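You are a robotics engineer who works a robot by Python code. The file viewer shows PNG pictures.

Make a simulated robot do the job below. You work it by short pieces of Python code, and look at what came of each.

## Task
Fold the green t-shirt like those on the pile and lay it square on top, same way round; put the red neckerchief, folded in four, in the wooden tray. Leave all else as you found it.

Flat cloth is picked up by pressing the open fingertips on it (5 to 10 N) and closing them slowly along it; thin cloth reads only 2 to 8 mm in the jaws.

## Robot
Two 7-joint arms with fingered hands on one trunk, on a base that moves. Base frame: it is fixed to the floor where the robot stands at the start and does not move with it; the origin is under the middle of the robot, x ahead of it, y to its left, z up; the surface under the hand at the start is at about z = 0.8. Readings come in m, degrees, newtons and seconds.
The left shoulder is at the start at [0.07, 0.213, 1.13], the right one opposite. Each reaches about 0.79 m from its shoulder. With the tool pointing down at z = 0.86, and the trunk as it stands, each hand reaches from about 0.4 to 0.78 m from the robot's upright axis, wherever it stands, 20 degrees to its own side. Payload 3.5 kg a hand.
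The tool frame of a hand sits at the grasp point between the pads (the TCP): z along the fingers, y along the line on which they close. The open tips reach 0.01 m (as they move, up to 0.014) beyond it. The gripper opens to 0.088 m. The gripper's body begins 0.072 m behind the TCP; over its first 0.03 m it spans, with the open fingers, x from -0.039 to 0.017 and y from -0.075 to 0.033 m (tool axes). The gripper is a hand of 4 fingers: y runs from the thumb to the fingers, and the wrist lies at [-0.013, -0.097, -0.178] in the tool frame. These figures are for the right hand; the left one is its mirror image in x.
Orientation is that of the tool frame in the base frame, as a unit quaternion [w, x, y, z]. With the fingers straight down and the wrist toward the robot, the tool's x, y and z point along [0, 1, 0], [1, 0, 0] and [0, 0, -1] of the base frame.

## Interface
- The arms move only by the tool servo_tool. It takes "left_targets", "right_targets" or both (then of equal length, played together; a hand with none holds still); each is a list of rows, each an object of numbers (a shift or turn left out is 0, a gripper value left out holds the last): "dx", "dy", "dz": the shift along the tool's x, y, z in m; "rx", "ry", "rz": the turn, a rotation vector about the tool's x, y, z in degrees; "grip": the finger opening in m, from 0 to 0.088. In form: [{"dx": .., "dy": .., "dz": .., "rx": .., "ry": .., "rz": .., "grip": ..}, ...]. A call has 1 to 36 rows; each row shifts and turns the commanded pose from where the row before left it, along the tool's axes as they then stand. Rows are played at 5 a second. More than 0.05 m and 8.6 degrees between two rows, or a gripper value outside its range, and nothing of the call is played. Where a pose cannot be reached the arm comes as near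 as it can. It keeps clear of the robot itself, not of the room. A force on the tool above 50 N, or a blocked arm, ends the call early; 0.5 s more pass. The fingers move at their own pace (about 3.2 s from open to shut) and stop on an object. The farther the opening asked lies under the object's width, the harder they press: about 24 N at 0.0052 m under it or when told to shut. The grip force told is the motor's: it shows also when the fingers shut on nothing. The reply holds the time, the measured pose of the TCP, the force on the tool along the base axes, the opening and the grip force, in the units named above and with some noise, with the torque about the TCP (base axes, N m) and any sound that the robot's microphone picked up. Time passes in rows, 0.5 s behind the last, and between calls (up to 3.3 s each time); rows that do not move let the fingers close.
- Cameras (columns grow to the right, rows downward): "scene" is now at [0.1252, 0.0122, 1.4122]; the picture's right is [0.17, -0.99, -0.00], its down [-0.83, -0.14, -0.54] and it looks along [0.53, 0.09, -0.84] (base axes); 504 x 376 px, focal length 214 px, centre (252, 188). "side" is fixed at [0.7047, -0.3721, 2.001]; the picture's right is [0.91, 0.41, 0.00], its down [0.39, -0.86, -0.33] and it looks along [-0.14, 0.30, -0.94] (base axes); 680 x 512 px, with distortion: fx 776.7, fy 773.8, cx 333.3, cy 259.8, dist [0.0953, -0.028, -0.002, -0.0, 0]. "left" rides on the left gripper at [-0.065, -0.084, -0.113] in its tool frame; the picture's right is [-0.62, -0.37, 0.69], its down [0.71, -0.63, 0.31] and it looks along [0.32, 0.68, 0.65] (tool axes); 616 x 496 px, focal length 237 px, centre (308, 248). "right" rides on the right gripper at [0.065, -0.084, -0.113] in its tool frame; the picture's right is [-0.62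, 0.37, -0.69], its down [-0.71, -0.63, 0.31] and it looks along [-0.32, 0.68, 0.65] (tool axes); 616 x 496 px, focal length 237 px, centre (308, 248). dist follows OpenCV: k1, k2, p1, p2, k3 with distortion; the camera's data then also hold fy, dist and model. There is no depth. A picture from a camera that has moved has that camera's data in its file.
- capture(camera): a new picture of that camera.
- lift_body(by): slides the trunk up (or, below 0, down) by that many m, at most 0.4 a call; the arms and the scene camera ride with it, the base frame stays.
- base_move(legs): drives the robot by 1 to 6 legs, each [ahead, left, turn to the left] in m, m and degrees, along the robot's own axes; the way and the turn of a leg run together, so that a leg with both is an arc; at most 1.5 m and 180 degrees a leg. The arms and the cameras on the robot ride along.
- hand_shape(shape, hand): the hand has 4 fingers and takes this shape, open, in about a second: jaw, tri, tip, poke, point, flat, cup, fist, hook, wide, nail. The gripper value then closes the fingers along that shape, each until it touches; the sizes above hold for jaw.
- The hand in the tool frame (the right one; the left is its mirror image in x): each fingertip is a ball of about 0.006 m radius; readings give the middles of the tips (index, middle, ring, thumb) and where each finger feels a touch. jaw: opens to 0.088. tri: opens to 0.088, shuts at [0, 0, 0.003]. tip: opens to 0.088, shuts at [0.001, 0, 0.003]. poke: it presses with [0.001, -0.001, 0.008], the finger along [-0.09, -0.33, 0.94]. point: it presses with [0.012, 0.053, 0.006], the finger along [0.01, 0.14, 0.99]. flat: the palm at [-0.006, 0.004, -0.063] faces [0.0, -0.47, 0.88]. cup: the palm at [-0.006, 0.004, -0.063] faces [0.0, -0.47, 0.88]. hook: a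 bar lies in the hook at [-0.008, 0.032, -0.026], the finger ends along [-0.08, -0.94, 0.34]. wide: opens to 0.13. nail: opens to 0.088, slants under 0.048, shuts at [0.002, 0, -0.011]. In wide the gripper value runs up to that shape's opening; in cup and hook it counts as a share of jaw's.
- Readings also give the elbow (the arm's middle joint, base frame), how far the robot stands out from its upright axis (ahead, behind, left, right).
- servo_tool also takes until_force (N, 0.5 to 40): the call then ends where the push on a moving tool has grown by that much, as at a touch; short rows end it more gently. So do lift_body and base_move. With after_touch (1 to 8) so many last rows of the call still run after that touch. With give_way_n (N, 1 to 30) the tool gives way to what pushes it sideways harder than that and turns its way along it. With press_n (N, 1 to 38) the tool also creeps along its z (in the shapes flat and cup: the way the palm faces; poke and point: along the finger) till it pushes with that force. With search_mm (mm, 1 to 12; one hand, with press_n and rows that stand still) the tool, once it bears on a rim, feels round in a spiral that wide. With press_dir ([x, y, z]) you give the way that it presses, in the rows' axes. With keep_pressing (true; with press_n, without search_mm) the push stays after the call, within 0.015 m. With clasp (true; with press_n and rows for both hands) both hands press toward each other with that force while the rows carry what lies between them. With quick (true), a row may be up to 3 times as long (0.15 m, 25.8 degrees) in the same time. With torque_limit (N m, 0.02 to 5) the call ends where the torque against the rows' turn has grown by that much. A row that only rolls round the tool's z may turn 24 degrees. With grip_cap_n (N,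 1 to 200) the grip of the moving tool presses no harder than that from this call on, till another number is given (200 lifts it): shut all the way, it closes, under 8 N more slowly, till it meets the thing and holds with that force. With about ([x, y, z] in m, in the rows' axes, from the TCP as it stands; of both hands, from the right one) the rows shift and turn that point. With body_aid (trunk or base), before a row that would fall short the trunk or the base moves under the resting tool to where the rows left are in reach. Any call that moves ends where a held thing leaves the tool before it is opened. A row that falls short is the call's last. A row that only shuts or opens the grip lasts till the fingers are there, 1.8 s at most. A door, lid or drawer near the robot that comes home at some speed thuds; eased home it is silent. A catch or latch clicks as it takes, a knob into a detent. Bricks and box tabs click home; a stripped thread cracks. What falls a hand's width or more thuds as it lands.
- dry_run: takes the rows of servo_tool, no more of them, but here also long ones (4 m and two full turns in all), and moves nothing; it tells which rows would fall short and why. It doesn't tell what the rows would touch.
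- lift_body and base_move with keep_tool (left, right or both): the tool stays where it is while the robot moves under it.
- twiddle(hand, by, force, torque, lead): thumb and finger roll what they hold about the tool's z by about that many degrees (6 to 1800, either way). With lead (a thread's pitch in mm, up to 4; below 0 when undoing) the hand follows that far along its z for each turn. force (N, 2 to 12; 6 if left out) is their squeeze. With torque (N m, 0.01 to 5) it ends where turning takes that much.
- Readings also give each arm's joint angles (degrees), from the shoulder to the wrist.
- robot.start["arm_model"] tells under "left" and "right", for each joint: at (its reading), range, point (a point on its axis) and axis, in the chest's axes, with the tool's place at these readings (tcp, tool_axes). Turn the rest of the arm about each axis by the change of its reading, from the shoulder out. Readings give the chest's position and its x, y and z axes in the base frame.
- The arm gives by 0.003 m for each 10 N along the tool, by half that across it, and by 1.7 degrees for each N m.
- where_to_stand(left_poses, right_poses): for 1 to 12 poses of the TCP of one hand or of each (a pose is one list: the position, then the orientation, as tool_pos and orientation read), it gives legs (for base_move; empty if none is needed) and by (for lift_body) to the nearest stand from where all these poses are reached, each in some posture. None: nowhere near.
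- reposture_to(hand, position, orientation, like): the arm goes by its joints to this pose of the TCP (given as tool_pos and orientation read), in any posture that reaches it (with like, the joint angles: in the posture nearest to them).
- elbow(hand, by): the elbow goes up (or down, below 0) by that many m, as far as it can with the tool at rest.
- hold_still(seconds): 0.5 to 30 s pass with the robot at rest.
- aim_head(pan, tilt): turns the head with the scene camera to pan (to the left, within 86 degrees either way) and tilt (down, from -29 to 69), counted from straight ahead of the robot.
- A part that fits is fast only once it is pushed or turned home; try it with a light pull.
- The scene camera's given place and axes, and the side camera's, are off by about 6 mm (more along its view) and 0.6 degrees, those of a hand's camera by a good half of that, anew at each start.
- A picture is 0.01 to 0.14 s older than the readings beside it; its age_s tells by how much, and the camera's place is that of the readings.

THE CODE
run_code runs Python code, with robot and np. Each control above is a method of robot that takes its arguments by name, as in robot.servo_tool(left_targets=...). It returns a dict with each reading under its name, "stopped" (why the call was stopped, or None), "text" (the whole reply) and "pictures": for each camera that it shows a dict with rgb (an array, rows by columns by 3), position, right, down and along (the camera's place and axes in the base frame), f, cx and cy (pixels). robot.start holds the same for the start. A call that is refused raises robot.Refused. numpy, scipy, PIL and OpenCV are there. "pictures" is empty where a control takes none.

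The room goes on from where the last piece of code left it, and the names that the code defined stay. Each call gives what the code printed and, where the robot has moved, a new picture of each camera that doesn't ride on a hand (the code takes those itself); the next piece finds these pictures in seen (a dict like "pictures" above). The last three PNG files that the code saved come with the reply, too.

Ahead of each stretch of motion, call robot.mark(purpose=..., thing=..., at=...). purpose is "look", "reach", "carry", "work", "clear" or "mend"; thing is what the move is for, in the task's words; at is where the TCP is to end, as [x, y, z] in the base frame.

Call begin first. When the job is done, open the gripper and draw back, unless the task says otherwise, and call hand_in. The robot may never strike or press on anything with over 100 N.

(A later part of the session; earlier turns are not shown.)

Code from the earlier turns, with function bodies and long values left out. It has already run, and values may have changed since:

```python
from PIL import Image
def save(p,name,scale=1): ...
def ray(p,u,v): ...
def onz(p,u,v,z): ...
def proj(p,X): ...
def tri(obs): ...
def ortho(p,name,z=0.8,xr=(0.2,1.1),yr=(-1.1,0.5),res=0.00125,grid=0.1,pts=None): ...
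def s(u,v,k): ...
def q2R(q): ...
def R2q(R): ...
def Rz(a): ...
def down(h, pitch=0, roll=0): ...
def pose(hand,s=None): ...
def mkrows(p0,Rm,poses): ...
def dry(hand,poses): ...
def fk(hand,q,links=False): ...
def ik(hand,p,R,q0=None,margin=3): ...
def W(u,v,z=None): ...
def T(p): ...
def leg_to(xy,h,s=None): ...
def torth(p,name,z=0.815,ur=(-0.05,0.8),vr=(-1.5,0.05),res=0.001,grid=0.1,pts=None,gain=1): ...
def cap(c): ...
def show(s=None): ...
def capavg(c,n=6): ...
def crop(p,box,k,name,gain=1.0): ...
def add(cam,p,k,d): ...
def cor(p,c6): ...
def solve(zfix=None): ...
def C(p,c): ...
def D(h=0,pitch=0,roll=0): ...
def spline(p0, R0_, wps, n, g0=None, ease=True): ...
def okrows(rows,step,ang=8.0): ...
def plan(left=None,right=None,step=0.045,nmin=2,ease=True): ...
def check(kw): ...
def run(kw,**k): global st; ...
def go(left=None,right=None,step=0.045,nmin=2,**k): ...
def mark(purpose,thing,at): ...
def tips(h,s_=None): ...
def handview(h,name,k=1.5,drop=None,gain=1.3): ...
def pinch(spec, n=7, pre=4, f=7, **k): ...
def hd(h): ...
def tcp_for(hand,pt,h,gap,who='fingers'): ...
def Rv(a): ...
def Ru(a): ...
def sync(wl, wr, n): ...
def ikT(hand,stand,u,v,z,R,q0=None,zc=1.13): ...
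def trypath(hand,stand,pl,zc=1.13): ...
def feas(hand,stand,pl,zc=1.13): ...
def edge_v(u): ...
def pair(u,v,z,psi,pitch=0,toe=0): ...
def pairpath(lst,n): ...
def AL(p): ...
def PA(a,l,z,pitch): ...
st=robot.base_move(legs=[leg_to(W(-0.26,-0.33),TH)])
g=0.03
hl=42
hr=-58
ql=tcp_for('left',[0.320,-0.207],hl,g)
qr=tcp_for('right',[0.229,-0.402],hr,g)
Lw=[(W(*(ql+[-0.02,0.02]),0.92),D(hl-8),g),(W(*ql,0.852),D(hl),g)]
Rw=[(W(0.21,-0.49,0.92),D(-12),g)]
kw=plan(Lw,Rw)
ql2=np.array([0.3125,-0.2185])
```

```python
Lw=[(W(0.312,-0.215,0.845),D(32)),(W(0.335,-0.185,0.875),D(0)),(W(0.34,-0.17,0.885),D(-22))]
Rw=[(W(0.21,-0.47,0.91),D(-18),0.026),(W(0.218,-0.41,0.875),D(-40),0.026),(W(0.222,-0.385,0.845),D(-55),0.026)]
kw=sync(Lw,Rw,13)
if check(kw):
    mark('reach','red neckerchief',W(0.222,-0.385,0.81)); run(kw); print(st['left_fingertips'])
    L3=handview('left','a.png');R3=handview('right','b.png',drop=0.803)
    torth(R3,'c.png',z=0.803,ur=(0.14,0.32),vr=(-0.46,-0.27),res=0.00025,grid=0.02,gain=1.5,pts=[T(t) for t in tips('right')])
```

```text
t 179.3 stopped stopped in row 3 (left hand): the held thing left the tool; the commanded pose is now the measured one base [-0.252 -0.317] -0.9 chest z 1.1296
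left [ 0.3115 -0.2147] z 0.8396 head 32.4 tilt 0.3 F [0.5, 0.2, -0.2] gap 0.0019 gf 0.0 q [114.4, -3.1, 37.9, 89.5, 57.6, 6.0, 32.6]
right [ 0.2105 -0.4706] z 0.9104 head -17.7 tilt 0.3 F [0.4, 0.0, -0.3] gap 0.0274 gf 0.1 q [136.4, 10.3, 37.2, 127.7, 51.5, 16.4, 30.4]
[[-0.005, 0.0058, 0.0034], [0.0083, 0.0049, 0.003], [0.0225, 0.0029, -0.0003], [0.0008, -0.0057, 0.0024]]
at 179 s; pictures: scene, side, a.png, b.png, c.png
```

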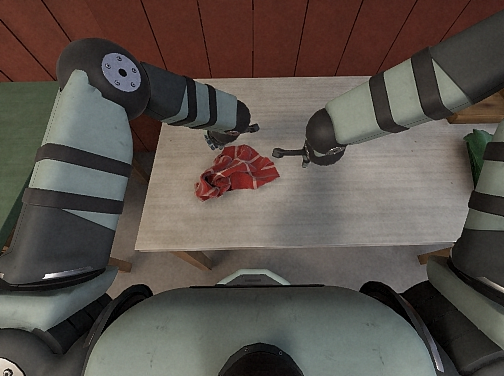

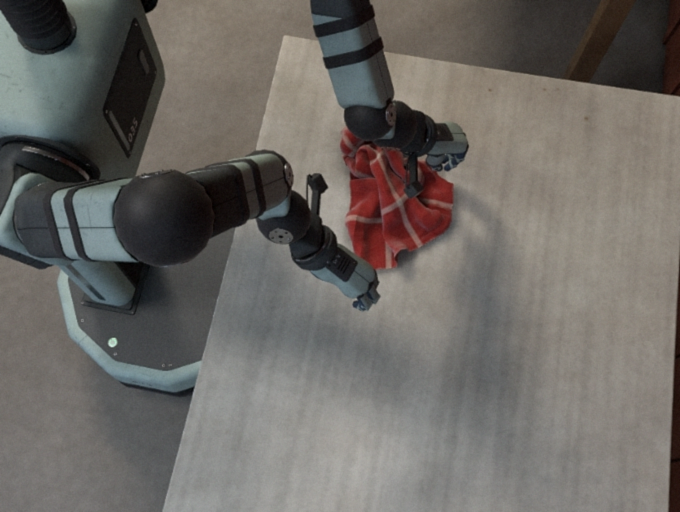

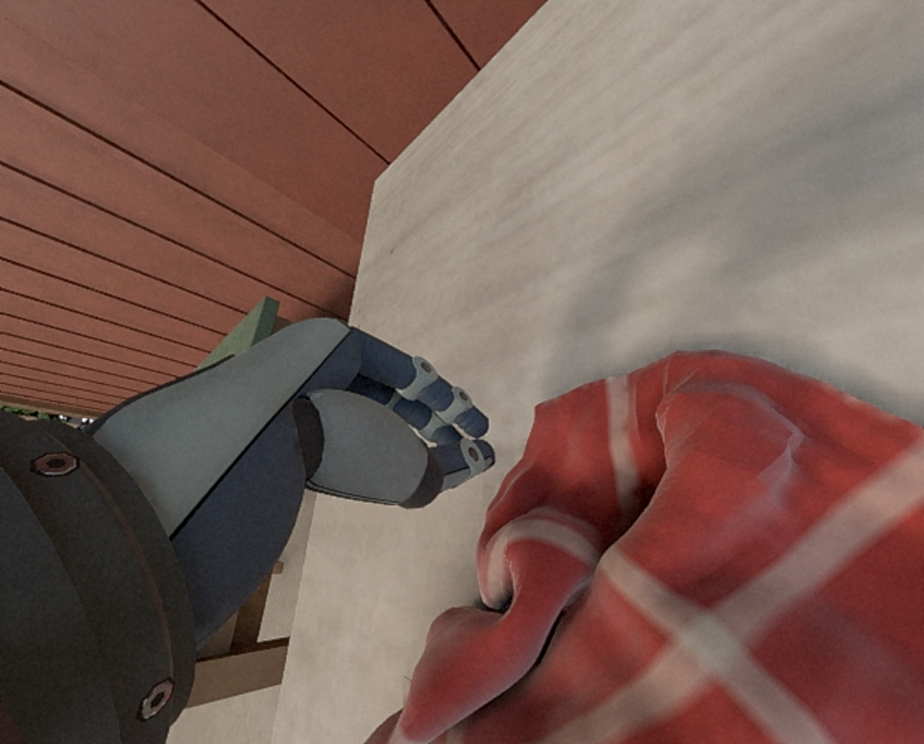

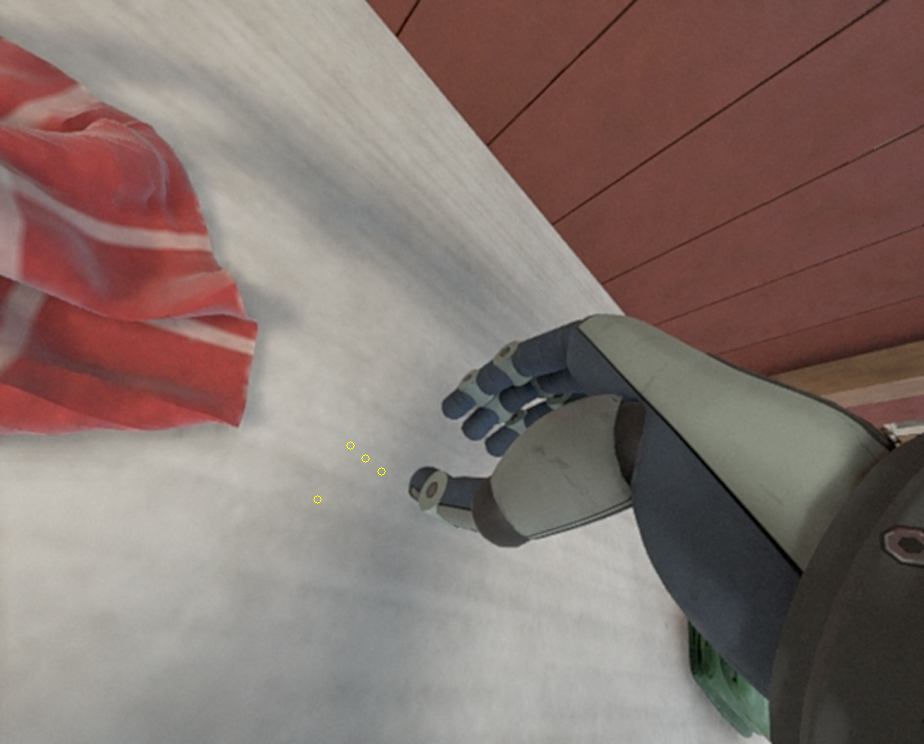

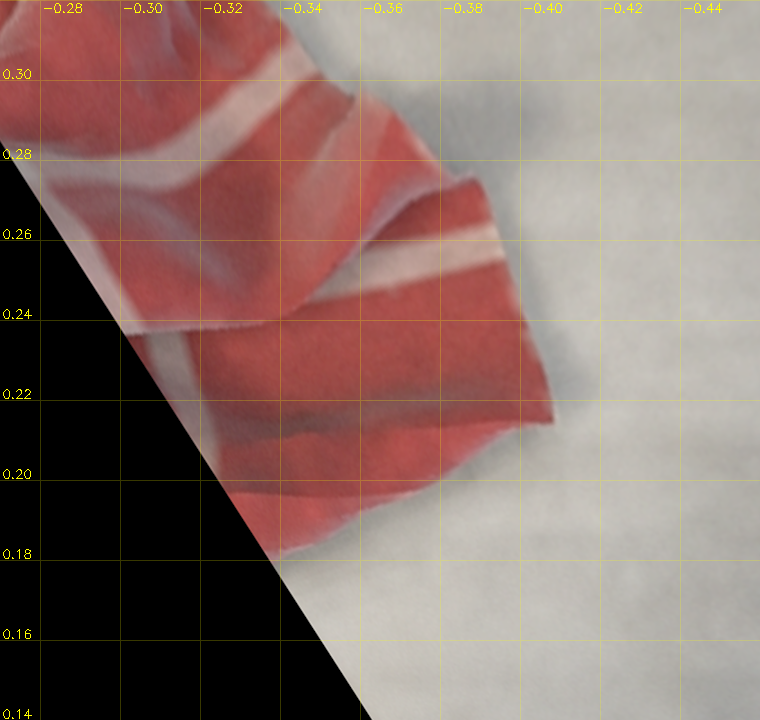

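```python
L3=C(capavg('left',6),'left')
a=torth(L3,None,z=0.803,ur=(0.22,0.38),vr=(-0.31,-0.14),res=0.00025,grid=0.02,gain=1.7,pts=[T(t) for t in tips('left')])
b=torth(C(capavg('scene',5),'scene'),None,z=0.803,ur=(0.22,0.38),vr=(-0.31,-0.14),res=0.00025,grid=0.02,gain=1.5)
Image.fromarray(np.hstack([a,b])).save('a.png')
crop(L3,(290,220,480,420),5,'b.png',1.8)
```

```text
at 179 s; pictures: a.png, b.png
```

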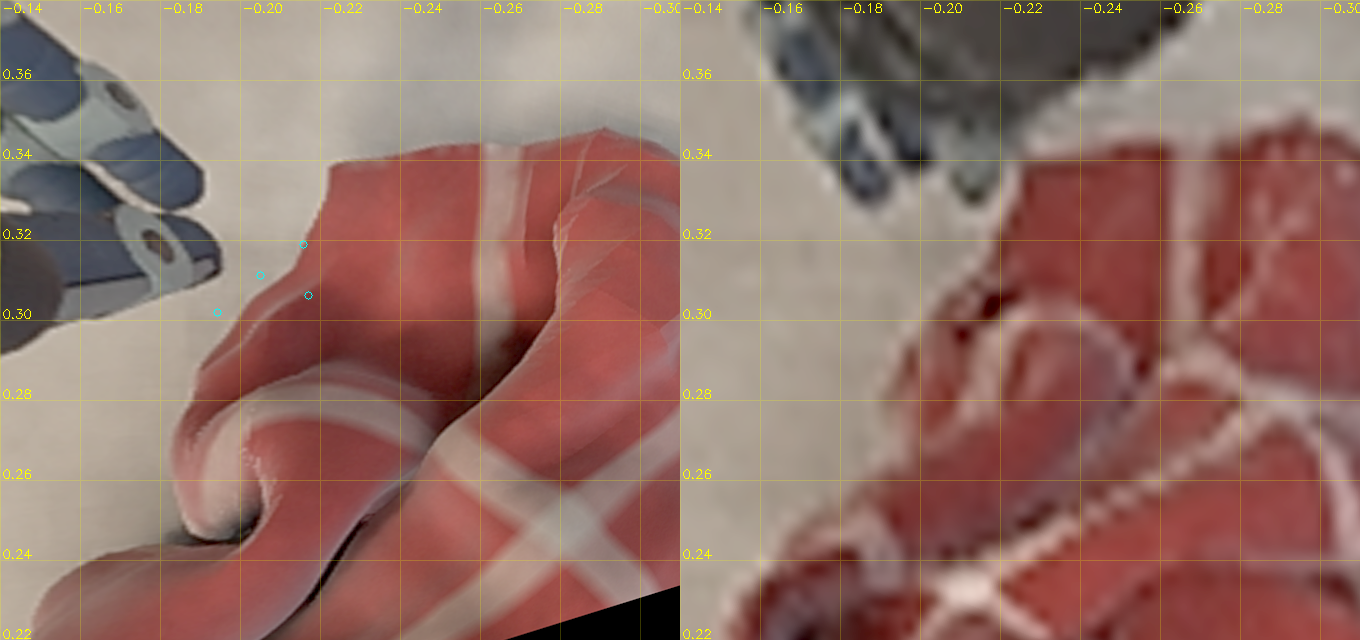

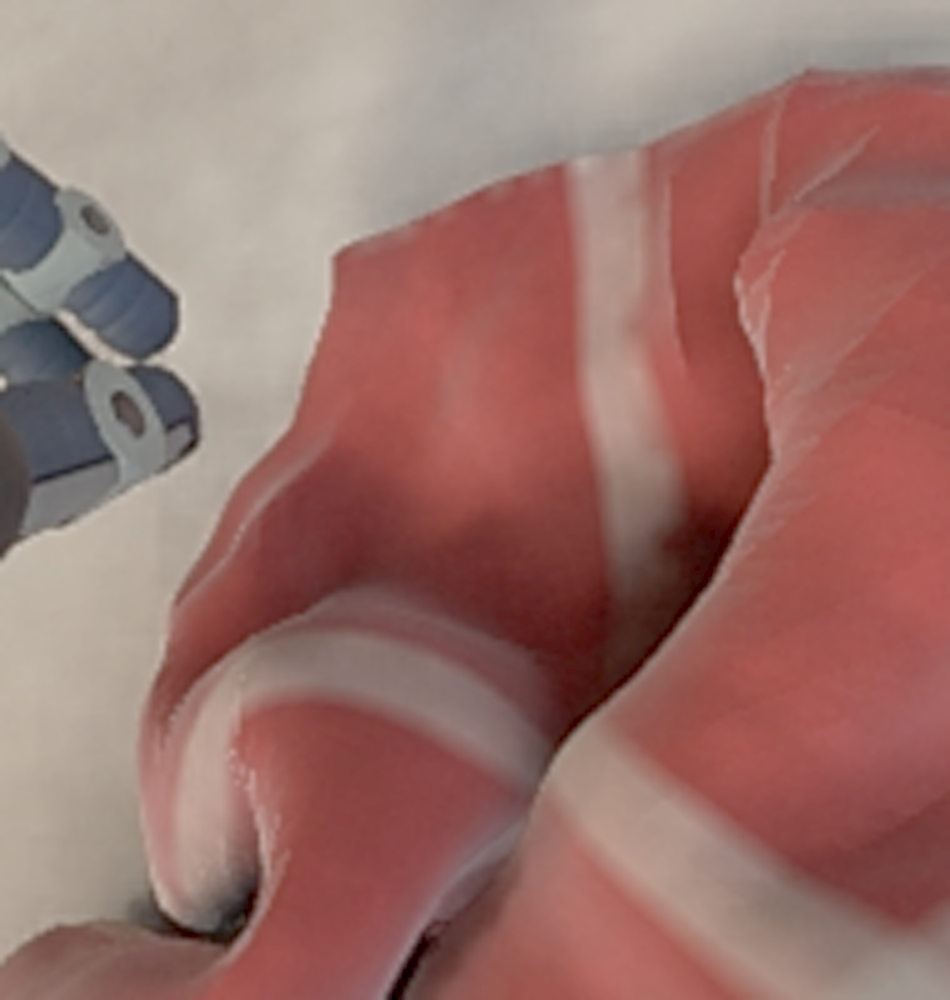

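```python
hl=10; g=0.036
ql=tcp_for('left',[0.337,-0.240],hl,g); print(ql)
mark('mend','red neckerchief',W(*ql,0.81))
go(left=[(W(*ql,0.84),D(hl+3),g),(W(*ql,0.835),D(hl),g)],nmin=7)
L3=handview('left','a.png',drop=0.803)
go(left=[(W(*ql,0.813),D(hl),g)],step=0.01)
pinch({'left':(g,0.9)},n=8,pre=4,f=4.5,grip_cap_n=12)
print(st['left_fingertips'])
L3=handview('left','b.png'); crop(L3,(250,210,400,360),6,'c.png',1.7)
```

```text
[ 0.31388556 -0.24712198]
t 181.2 stopped None base [-0.252 -0.317] -0.9 chest z 1.1294
left [ 0.3136 -0.248 ] z 0.8346 head 10.2 tilt 0.3 F [0.0, -0.1, -0.4] gap 0.0352 gf 0.1 q [116.3, -1.2, 35.5, 94.2, 42.9, 13.2, 14.0]
right [ 0.2105 -0.4714] z 0.9104 head -17.7 tilt 0.1 F [0.2, -0.1, -0.2] gap 0.0255 gf 0.1 q [136.4, 10.4, 37.2, 127.7, 51.4, 16.5, 30.3]
t 182.2 stopped None base [-0.252 -0.317] -0.9 chest z 1.1294
left [ 0.3141 -0.2479] z 0.8137 head 9.6 tilt 0.3 F [0.0, 0.0, -0.1] gap 0.0352 gf 0.0 q [113.2, -1.9, 34.1, 92.8, 41.5, 15.7, 13.8]
right [ 0.2104 -0.4715] z 0.9104 head -17.7 tilt 0.1 F [0.1, 0.2, -0.3] gap 0.0255 gf 0.0 q [136.4, 10.4, 37.2, 127.7, 51.4, 16.5, 30.3]
t 185.5 stopped None base [-0.252 -0.317] -0.9 chest z 1.1297
left [ 0.2999 -0.2499] z 0.8063 head 9.9 tilt 0.7 F [1.2, 0.6, 6.6] gap 0.0081 gf 12.2 q [112.7, -2.4, 34.3, 95.6, 42.5, 18.4, 16.5]
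right [ 0.21   -0.4715] z 0.9105 head -17.7 tilt 0.3 F [0.4, 0.1, 0.3] gap 0.0255 gf 0.1 q [136.3, 10.4, 37.2, 127.6, 51.4, 16.5, 30.2]
[[-0.0047, 0.0089, 0.0033], [0.0085, 0.0077, 0.0023], [0.0225, 0.0064, 0.0002], [0.0005, -0.0032, 0.0002]]
at 186 s; pictures: scene, side, a.png, b.png, c.png
```

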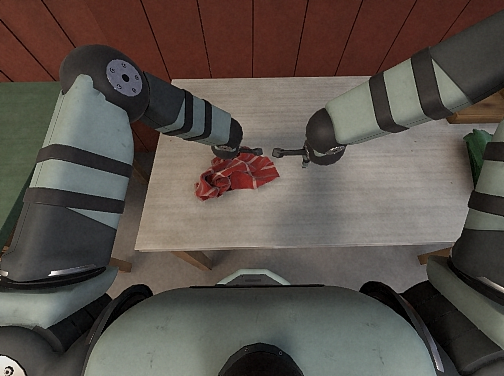

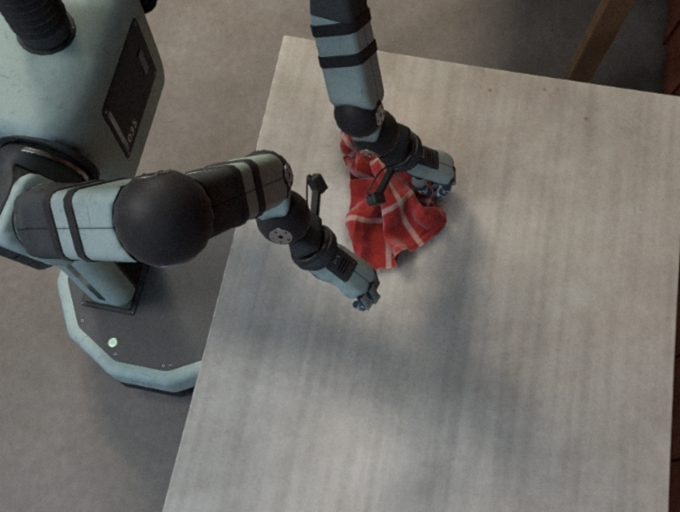

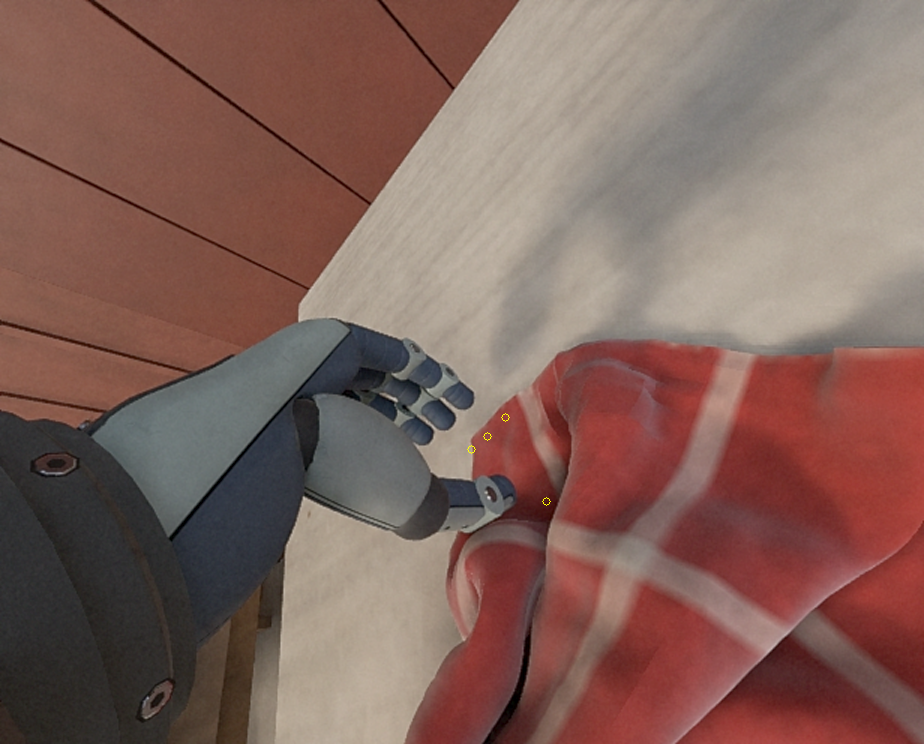

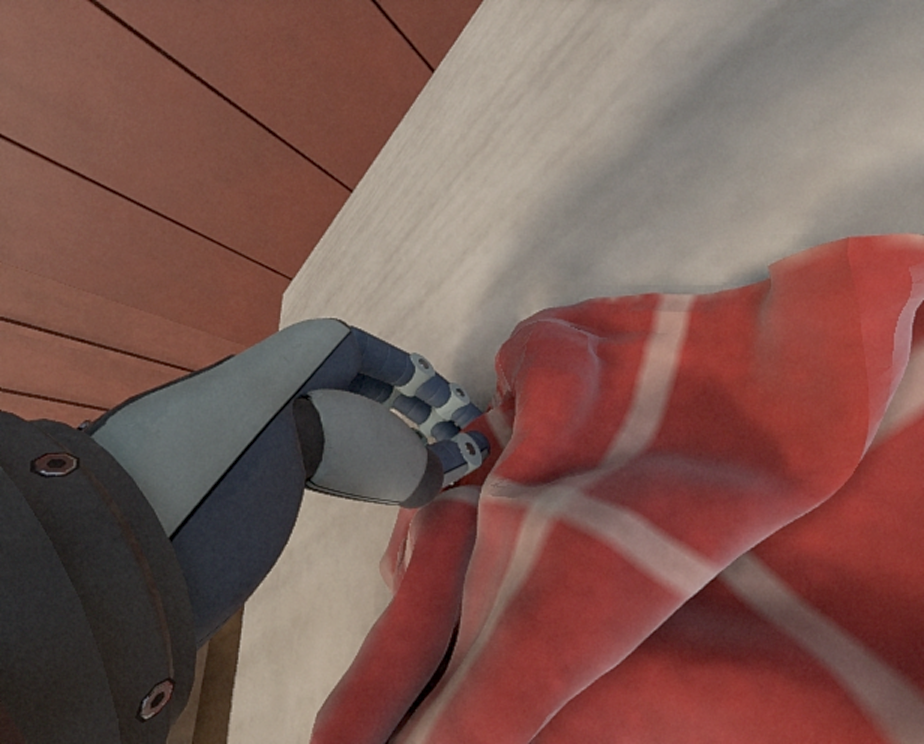

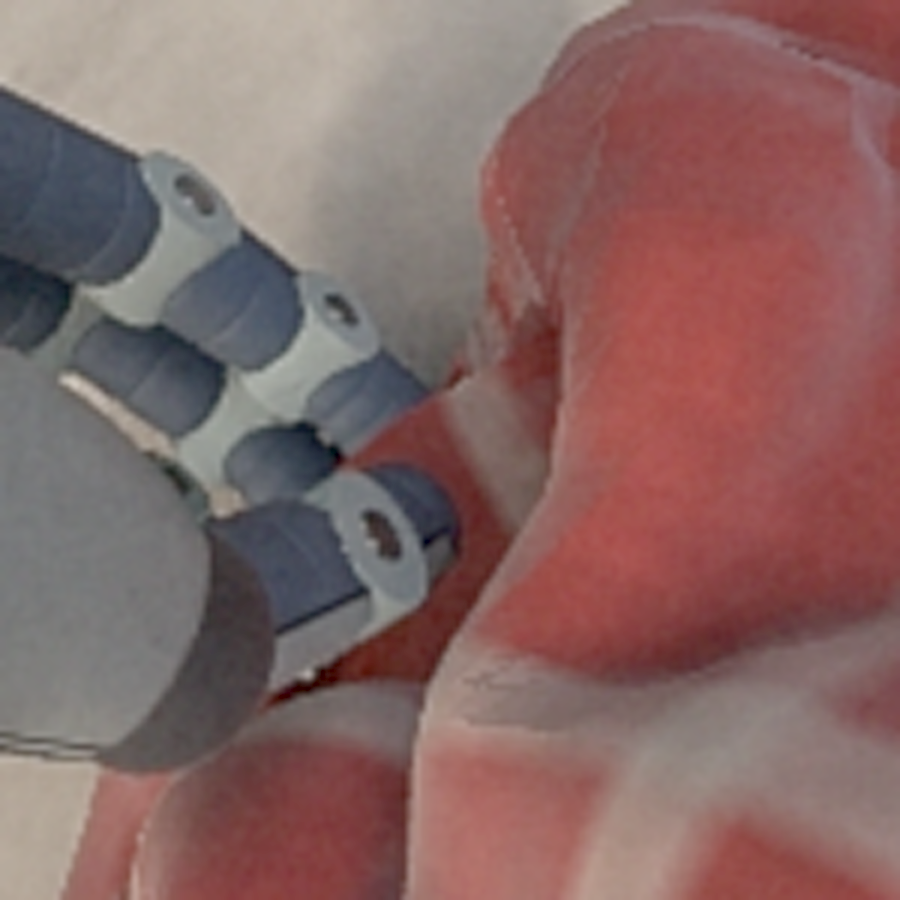

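```python
Lw=[(W(0.304,-0.248,0.84),D(8)),(W(0.33,-0.215,0.875),D(-5)),(W(0.34,-0.195,0.885),D(-15))]
Rw=[(W(0.21,-0.468,0.908),D(-19),0.036),(W(0.218,-0.415,0.875),D(-38),0.036),(W(0.222,-0.385,0.845),D(-50),0.036)]
kw=sync(Lw,Rw,13)
if check(kw):
    mark('reach','red neckerchief',W(0.222,-0.385,0.81)); run(kw); print(st['left_fingertips'])
    L3=handview('left','a.png');R3=handview('right','b.png',drop=0.803)
    torth(R3,'c.png',z=0.803,ur=(0.14,0.32),vr=(-0.46,-0.27),res=0.00025,grid=0.02,gain=1.5,pts=[T(t) for t in tips('right')])
```

```text
t 189.8 stopped None base [-0.252 -0.317] -0.9 chest z 1.1296
left [ 0.3396 -0.1941] z 0.8819 head -15.1 tilt 0.5 F [0.0, 0.1, -0.6] gap 0.0044 gf 12.4 q [124.7, 14.4, 26.4, 96.8, 17.7, 5.5, -23.9]
right [ 0.2221 -0.3846] z 0.8449 head -50.1 tilt 0.2 F [-0.2, 0.3, -0.2] gap 0.0355 gf 0.0 q [119.3, -16.5, 42.4, 98.7, 66.7, -6.8, 64.5]
[[-0.0053, 0.0079, 0.0027], [0.0106, 0.007, 0.0014], [0.023, 0.0032, 0.001], [-0.0009, -0.0016, 0.0014]]
at 190 s; pictures: scene, side, a.png, b.png, c.png
```

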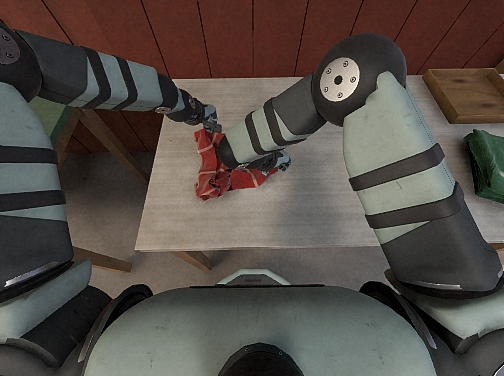

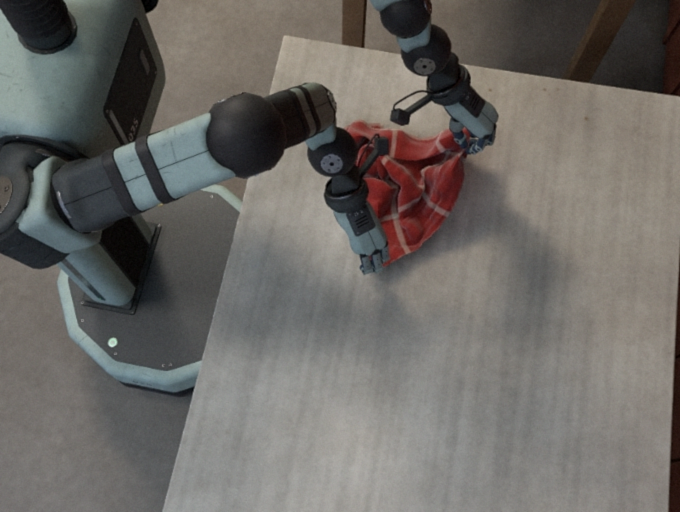

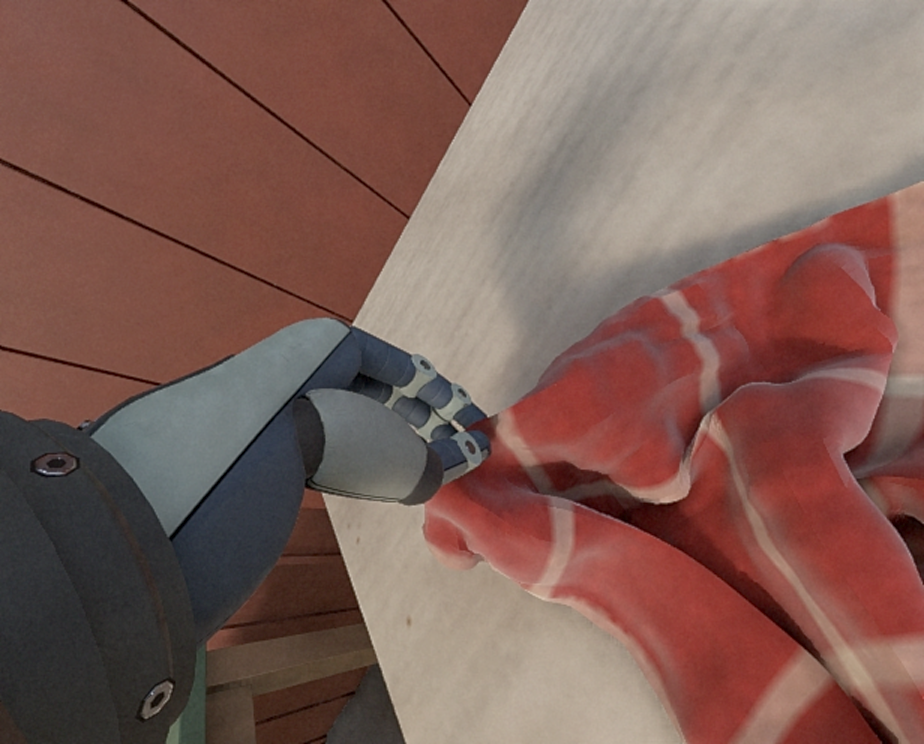

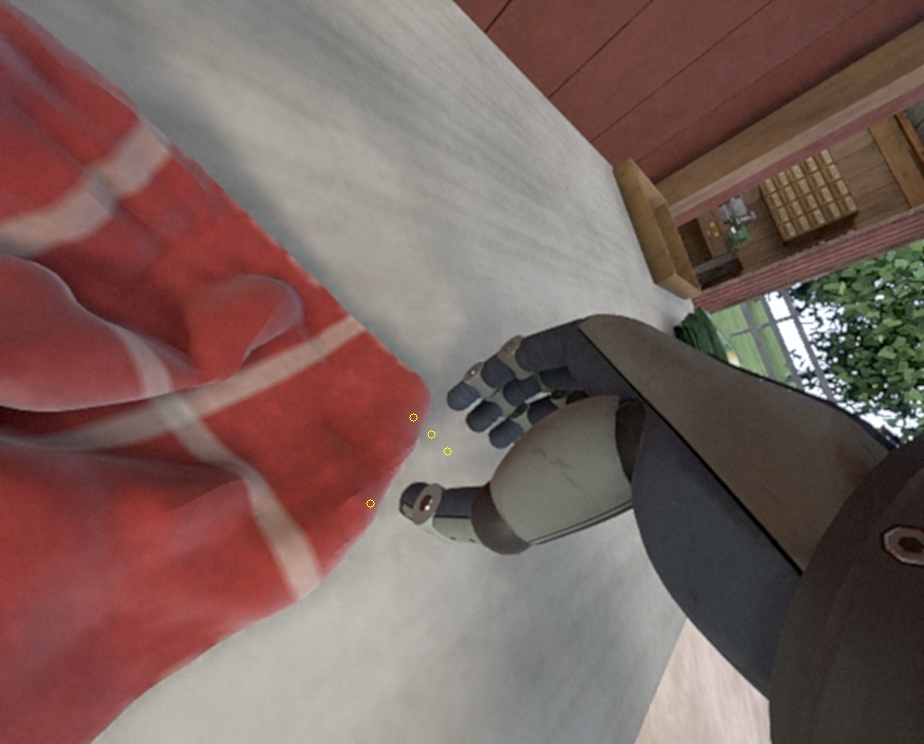

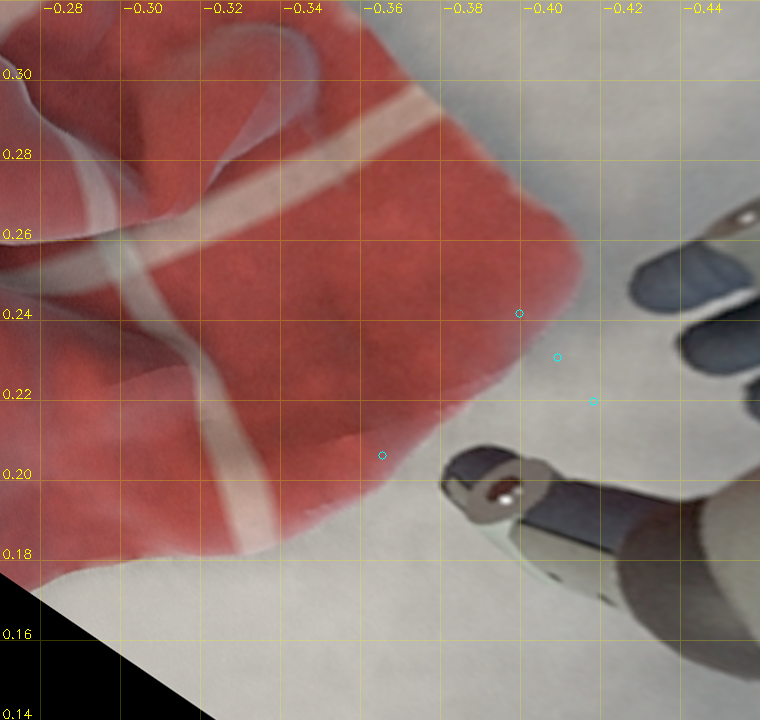

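```python
D3=C(capavg('side',6),'side'); R3=C(capavg('right',4),'right')
crop(D3,(340,130,500,290),6,'a.png',1.4)
torth(D3,'b.png',z=0.815,ur=(0.14,0.38),vr=(-0.46,-0.14),res=0.0003,grid=0.02,gain=1.4)
```

```text
at 190 s; pictures: a.png, b.png
```

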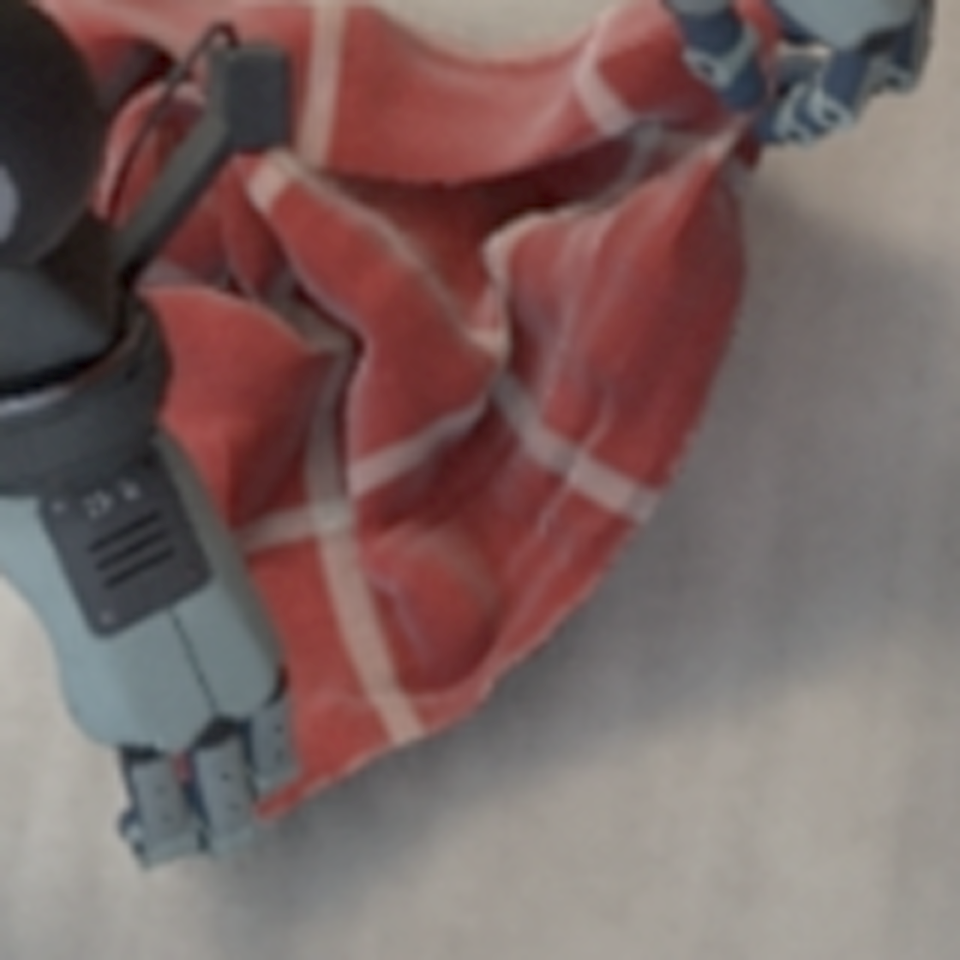

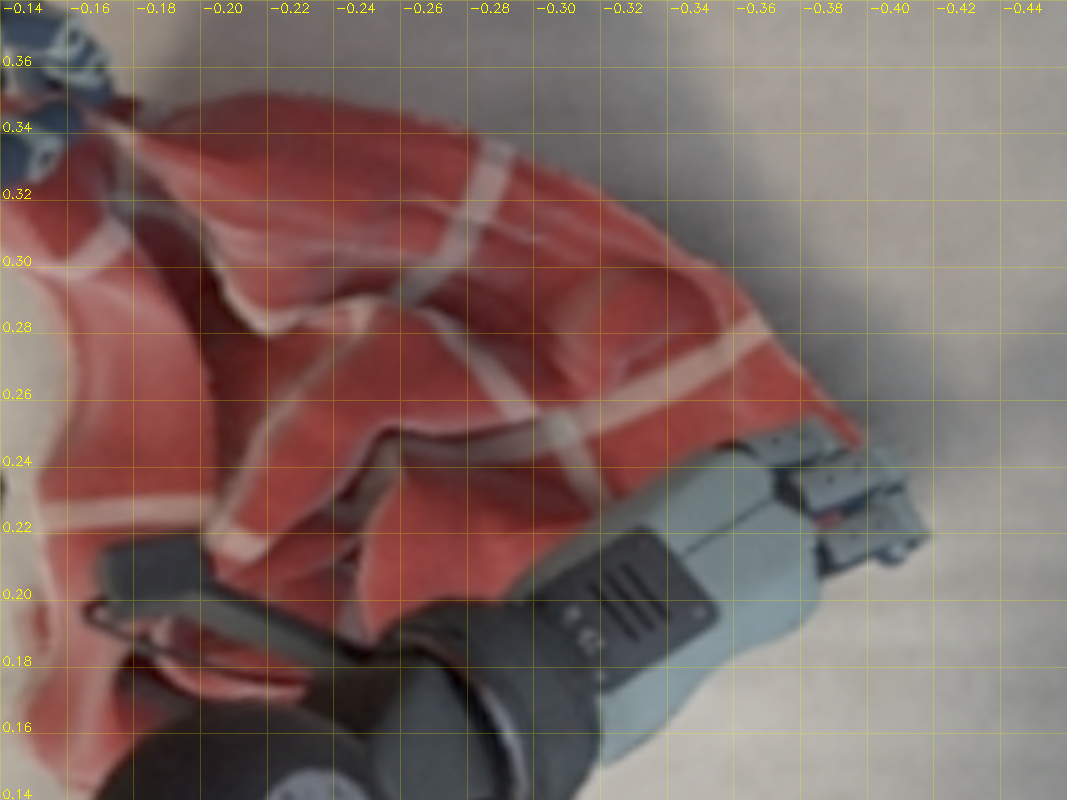

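```python
hr=-50; g=0.0355
qr=tcp_for('right',np.array([0.260,-0.387])+0.006*hd(hr),hr,g); print(qr)
mark('reach','red neckerchief',W(*qr,0.81))
go(right=[(W(*qr,0.84),D(hr)),(W(*qr,0.816),D(hr))],step=0.012)
pinch({'right':(g,0.9)},n=8,pre=4,f=4.0,grip_cap_n=12)
print(st['right_fingertips'],st['left_fingertips'])
R3=handview('right','b.png'); crop(R3,(230,220,380,370),6,'c.png',1.5)
```

```text
[ 0.25088865 -0.37147435]
t 191.7 stopped None base [-0.252 -0.317] -0.9 chest z 1.1301
left [ 0.3396 -0.1944] z 0.8819 head -15.1 tilt 0.5 F [-0.1, -0.1, -0.3] gap 0.0044 gf 11.7 q [124.6, 14.4, 26.4, 96.7, 17.7, 5.5, -23.8]
right [ 0.2512 -0.3712] z 0.8164 head -50.0 tilt 0.3 F [-0.3, -0.1, 0.1] gap 0.0355 gf 0.1 q [110.7, -18.6, 40.6, 85.7, 68.6, -5.0, 57.9]
t 195.0 stopped None base [-0.252 -0.317] -0.9 chest z 1.1303
left [ 0.3393 -0.1943] z 0.8822 head -15.1 tilt 0.5 F [-0.3, 0.1, -0.5] gap 0.0044 gf 12.1 q [124.5, 14.4, 26.4, 96.6, 17.7, 5.5, -23.9]
right [ 0.2414 -0.3603] z 0.8113 head -50.1 tilt 0.5 F [0.1, -0.9, 5.8] gap 0.0081 gf 12.0 q [109.9, -20.5, 41.2, 85.4, 69.5, -5.2, 59.8]
[[0.0048, 0.0098, 0.0028], [-0.0091, 0.008, 0.0025], [-0.0228, 0.0066, 0.0002], [0.0009, -0.0014, 0.0002]] [[-0.0053, 0.0079, 0.0027], [0.0106, 0.007, 0.0014], [0.023, 0.0032, 0.001], [-0.0009, -0.0016, 0.0014]]
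at 195 s; pictures: scene, side, b.png, c.png
```

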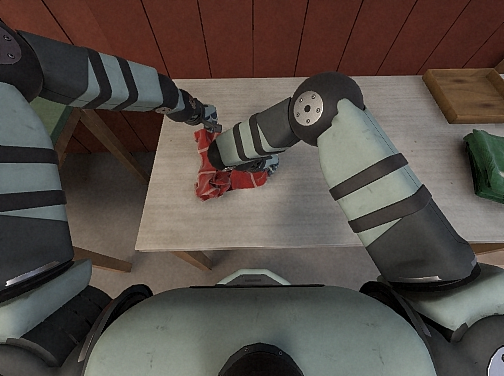

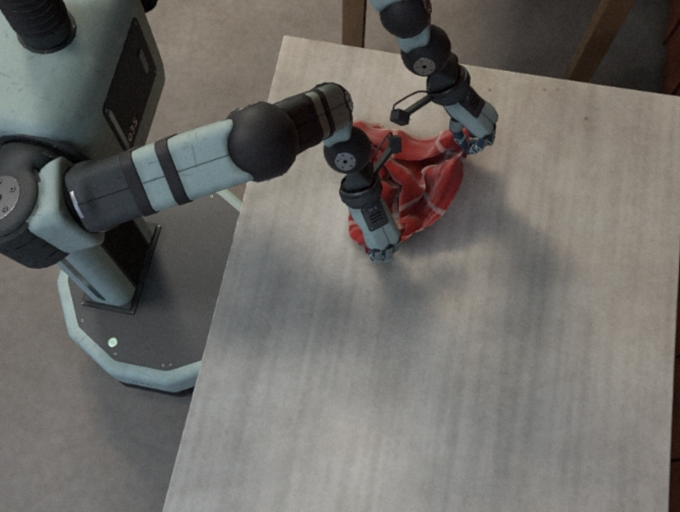

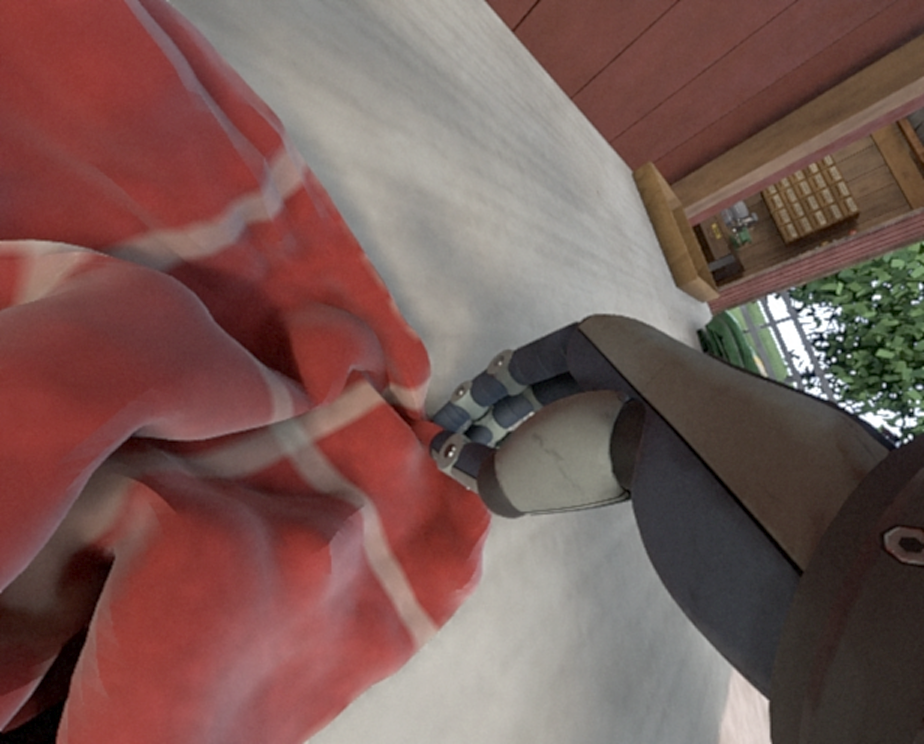

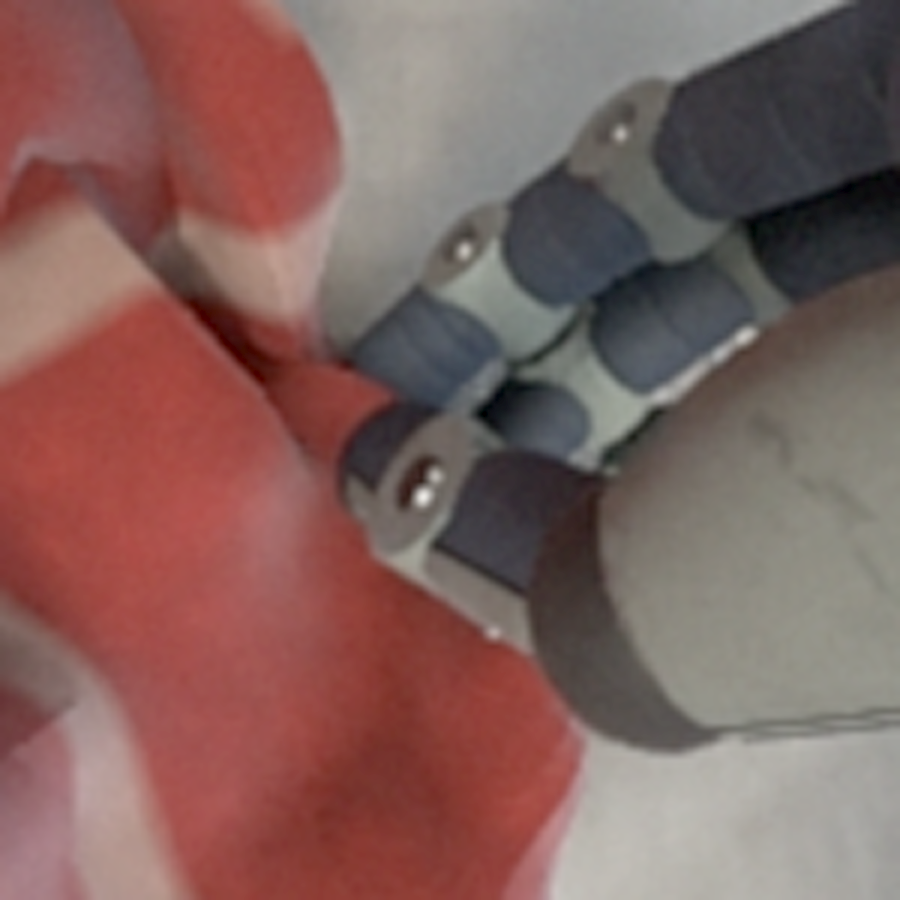

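```python
Lw=[(W(0.335,-0.197,0.91),D(-14)),(W(0.32,-0.203,0.99),D(-12,5)),(W(0.34,-0.203,1.12),D(-10,20))]
Rw=[(W(0.255,-0.378,0.865),D(-42)),(W(0.30,-0.425,0.98),D(-12,5)),(W(0.34,-0.433,1.12),D(0,20))]
kw=sync(Lw,Rw,18)
if check(kw):
    mark('work','red neckerchief',W(0.34,-0.433,1.24)); run(kw)
    if not st['stopped']:
        st=robot.lift_body(by=0.12); show()
        st=robot.aim_head(pan=0,tilt=48)
    print(st['right_fingertips'],st['left_fingertips'])
    S10=C(capavg('scene',3),'scene'); save(S10,'a.png',3)
    L3=handview('left','b.png');R3=handview('right','c.png')
```

```text
t 199.8 stopped None base [-0.252 -0.317] -0.9 chest z 1.1296
left [ 0.3406 -0.2046] z 1.1194 head -9.9 tilt 19.8 F [-0.3, 0.1, -0.5] gap 0.0044 gf 12.0 q [154.8, 18.2, 32.6, 107.1, 27.6, 5.1, -14.5]
right [ 0.3411 -0.4339] z 1.1164 head -0.0 tilt 19.6 F [0.1, 0.8, 0.2] gap 0.0067 gf 12.2 q [151.3, 15.0, 39.6, 104.8, 40.0, 6.8, -5.6]
t 201.9 stopped None base [-0.252 -0.317] -0.9 chest z 1.2493
left [ 0.3412 -0.2045] z 1.238 head -9.9 tilt 19.8 F [-0.2, -0.1, -0.9] gap 0.0044 gf 12.1 q [154.4, 18.8, 33.4, 107.2, 28.4, 5.4, -14.9]
right [ 0.3416 -0.4338] z 1.2349 head -0.0 tilt 19.6 F [-0.1, 0.6, 0.3] gap 0.0067 gf 12.2 q [151.0, 15.2, 40.0, 104.9, 40.5, 7.0, -5.7]
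[[0.0053, 0.0084, 0.0026], [-0.0103, 0.0072, 0.0016], [-0.0231, 0.0047, -0.0001], [0.0009, -0.0014, 0.0002]] [[-0.0053, 0.0079, 0.0027], [0.0106, 0.007, 0.0014], [0.023, 0.0032, 0.001], [-0.001, -0.004, 0.0004]]
at 204 s; pictures: scene, side, a.png, b.png, c.png
```

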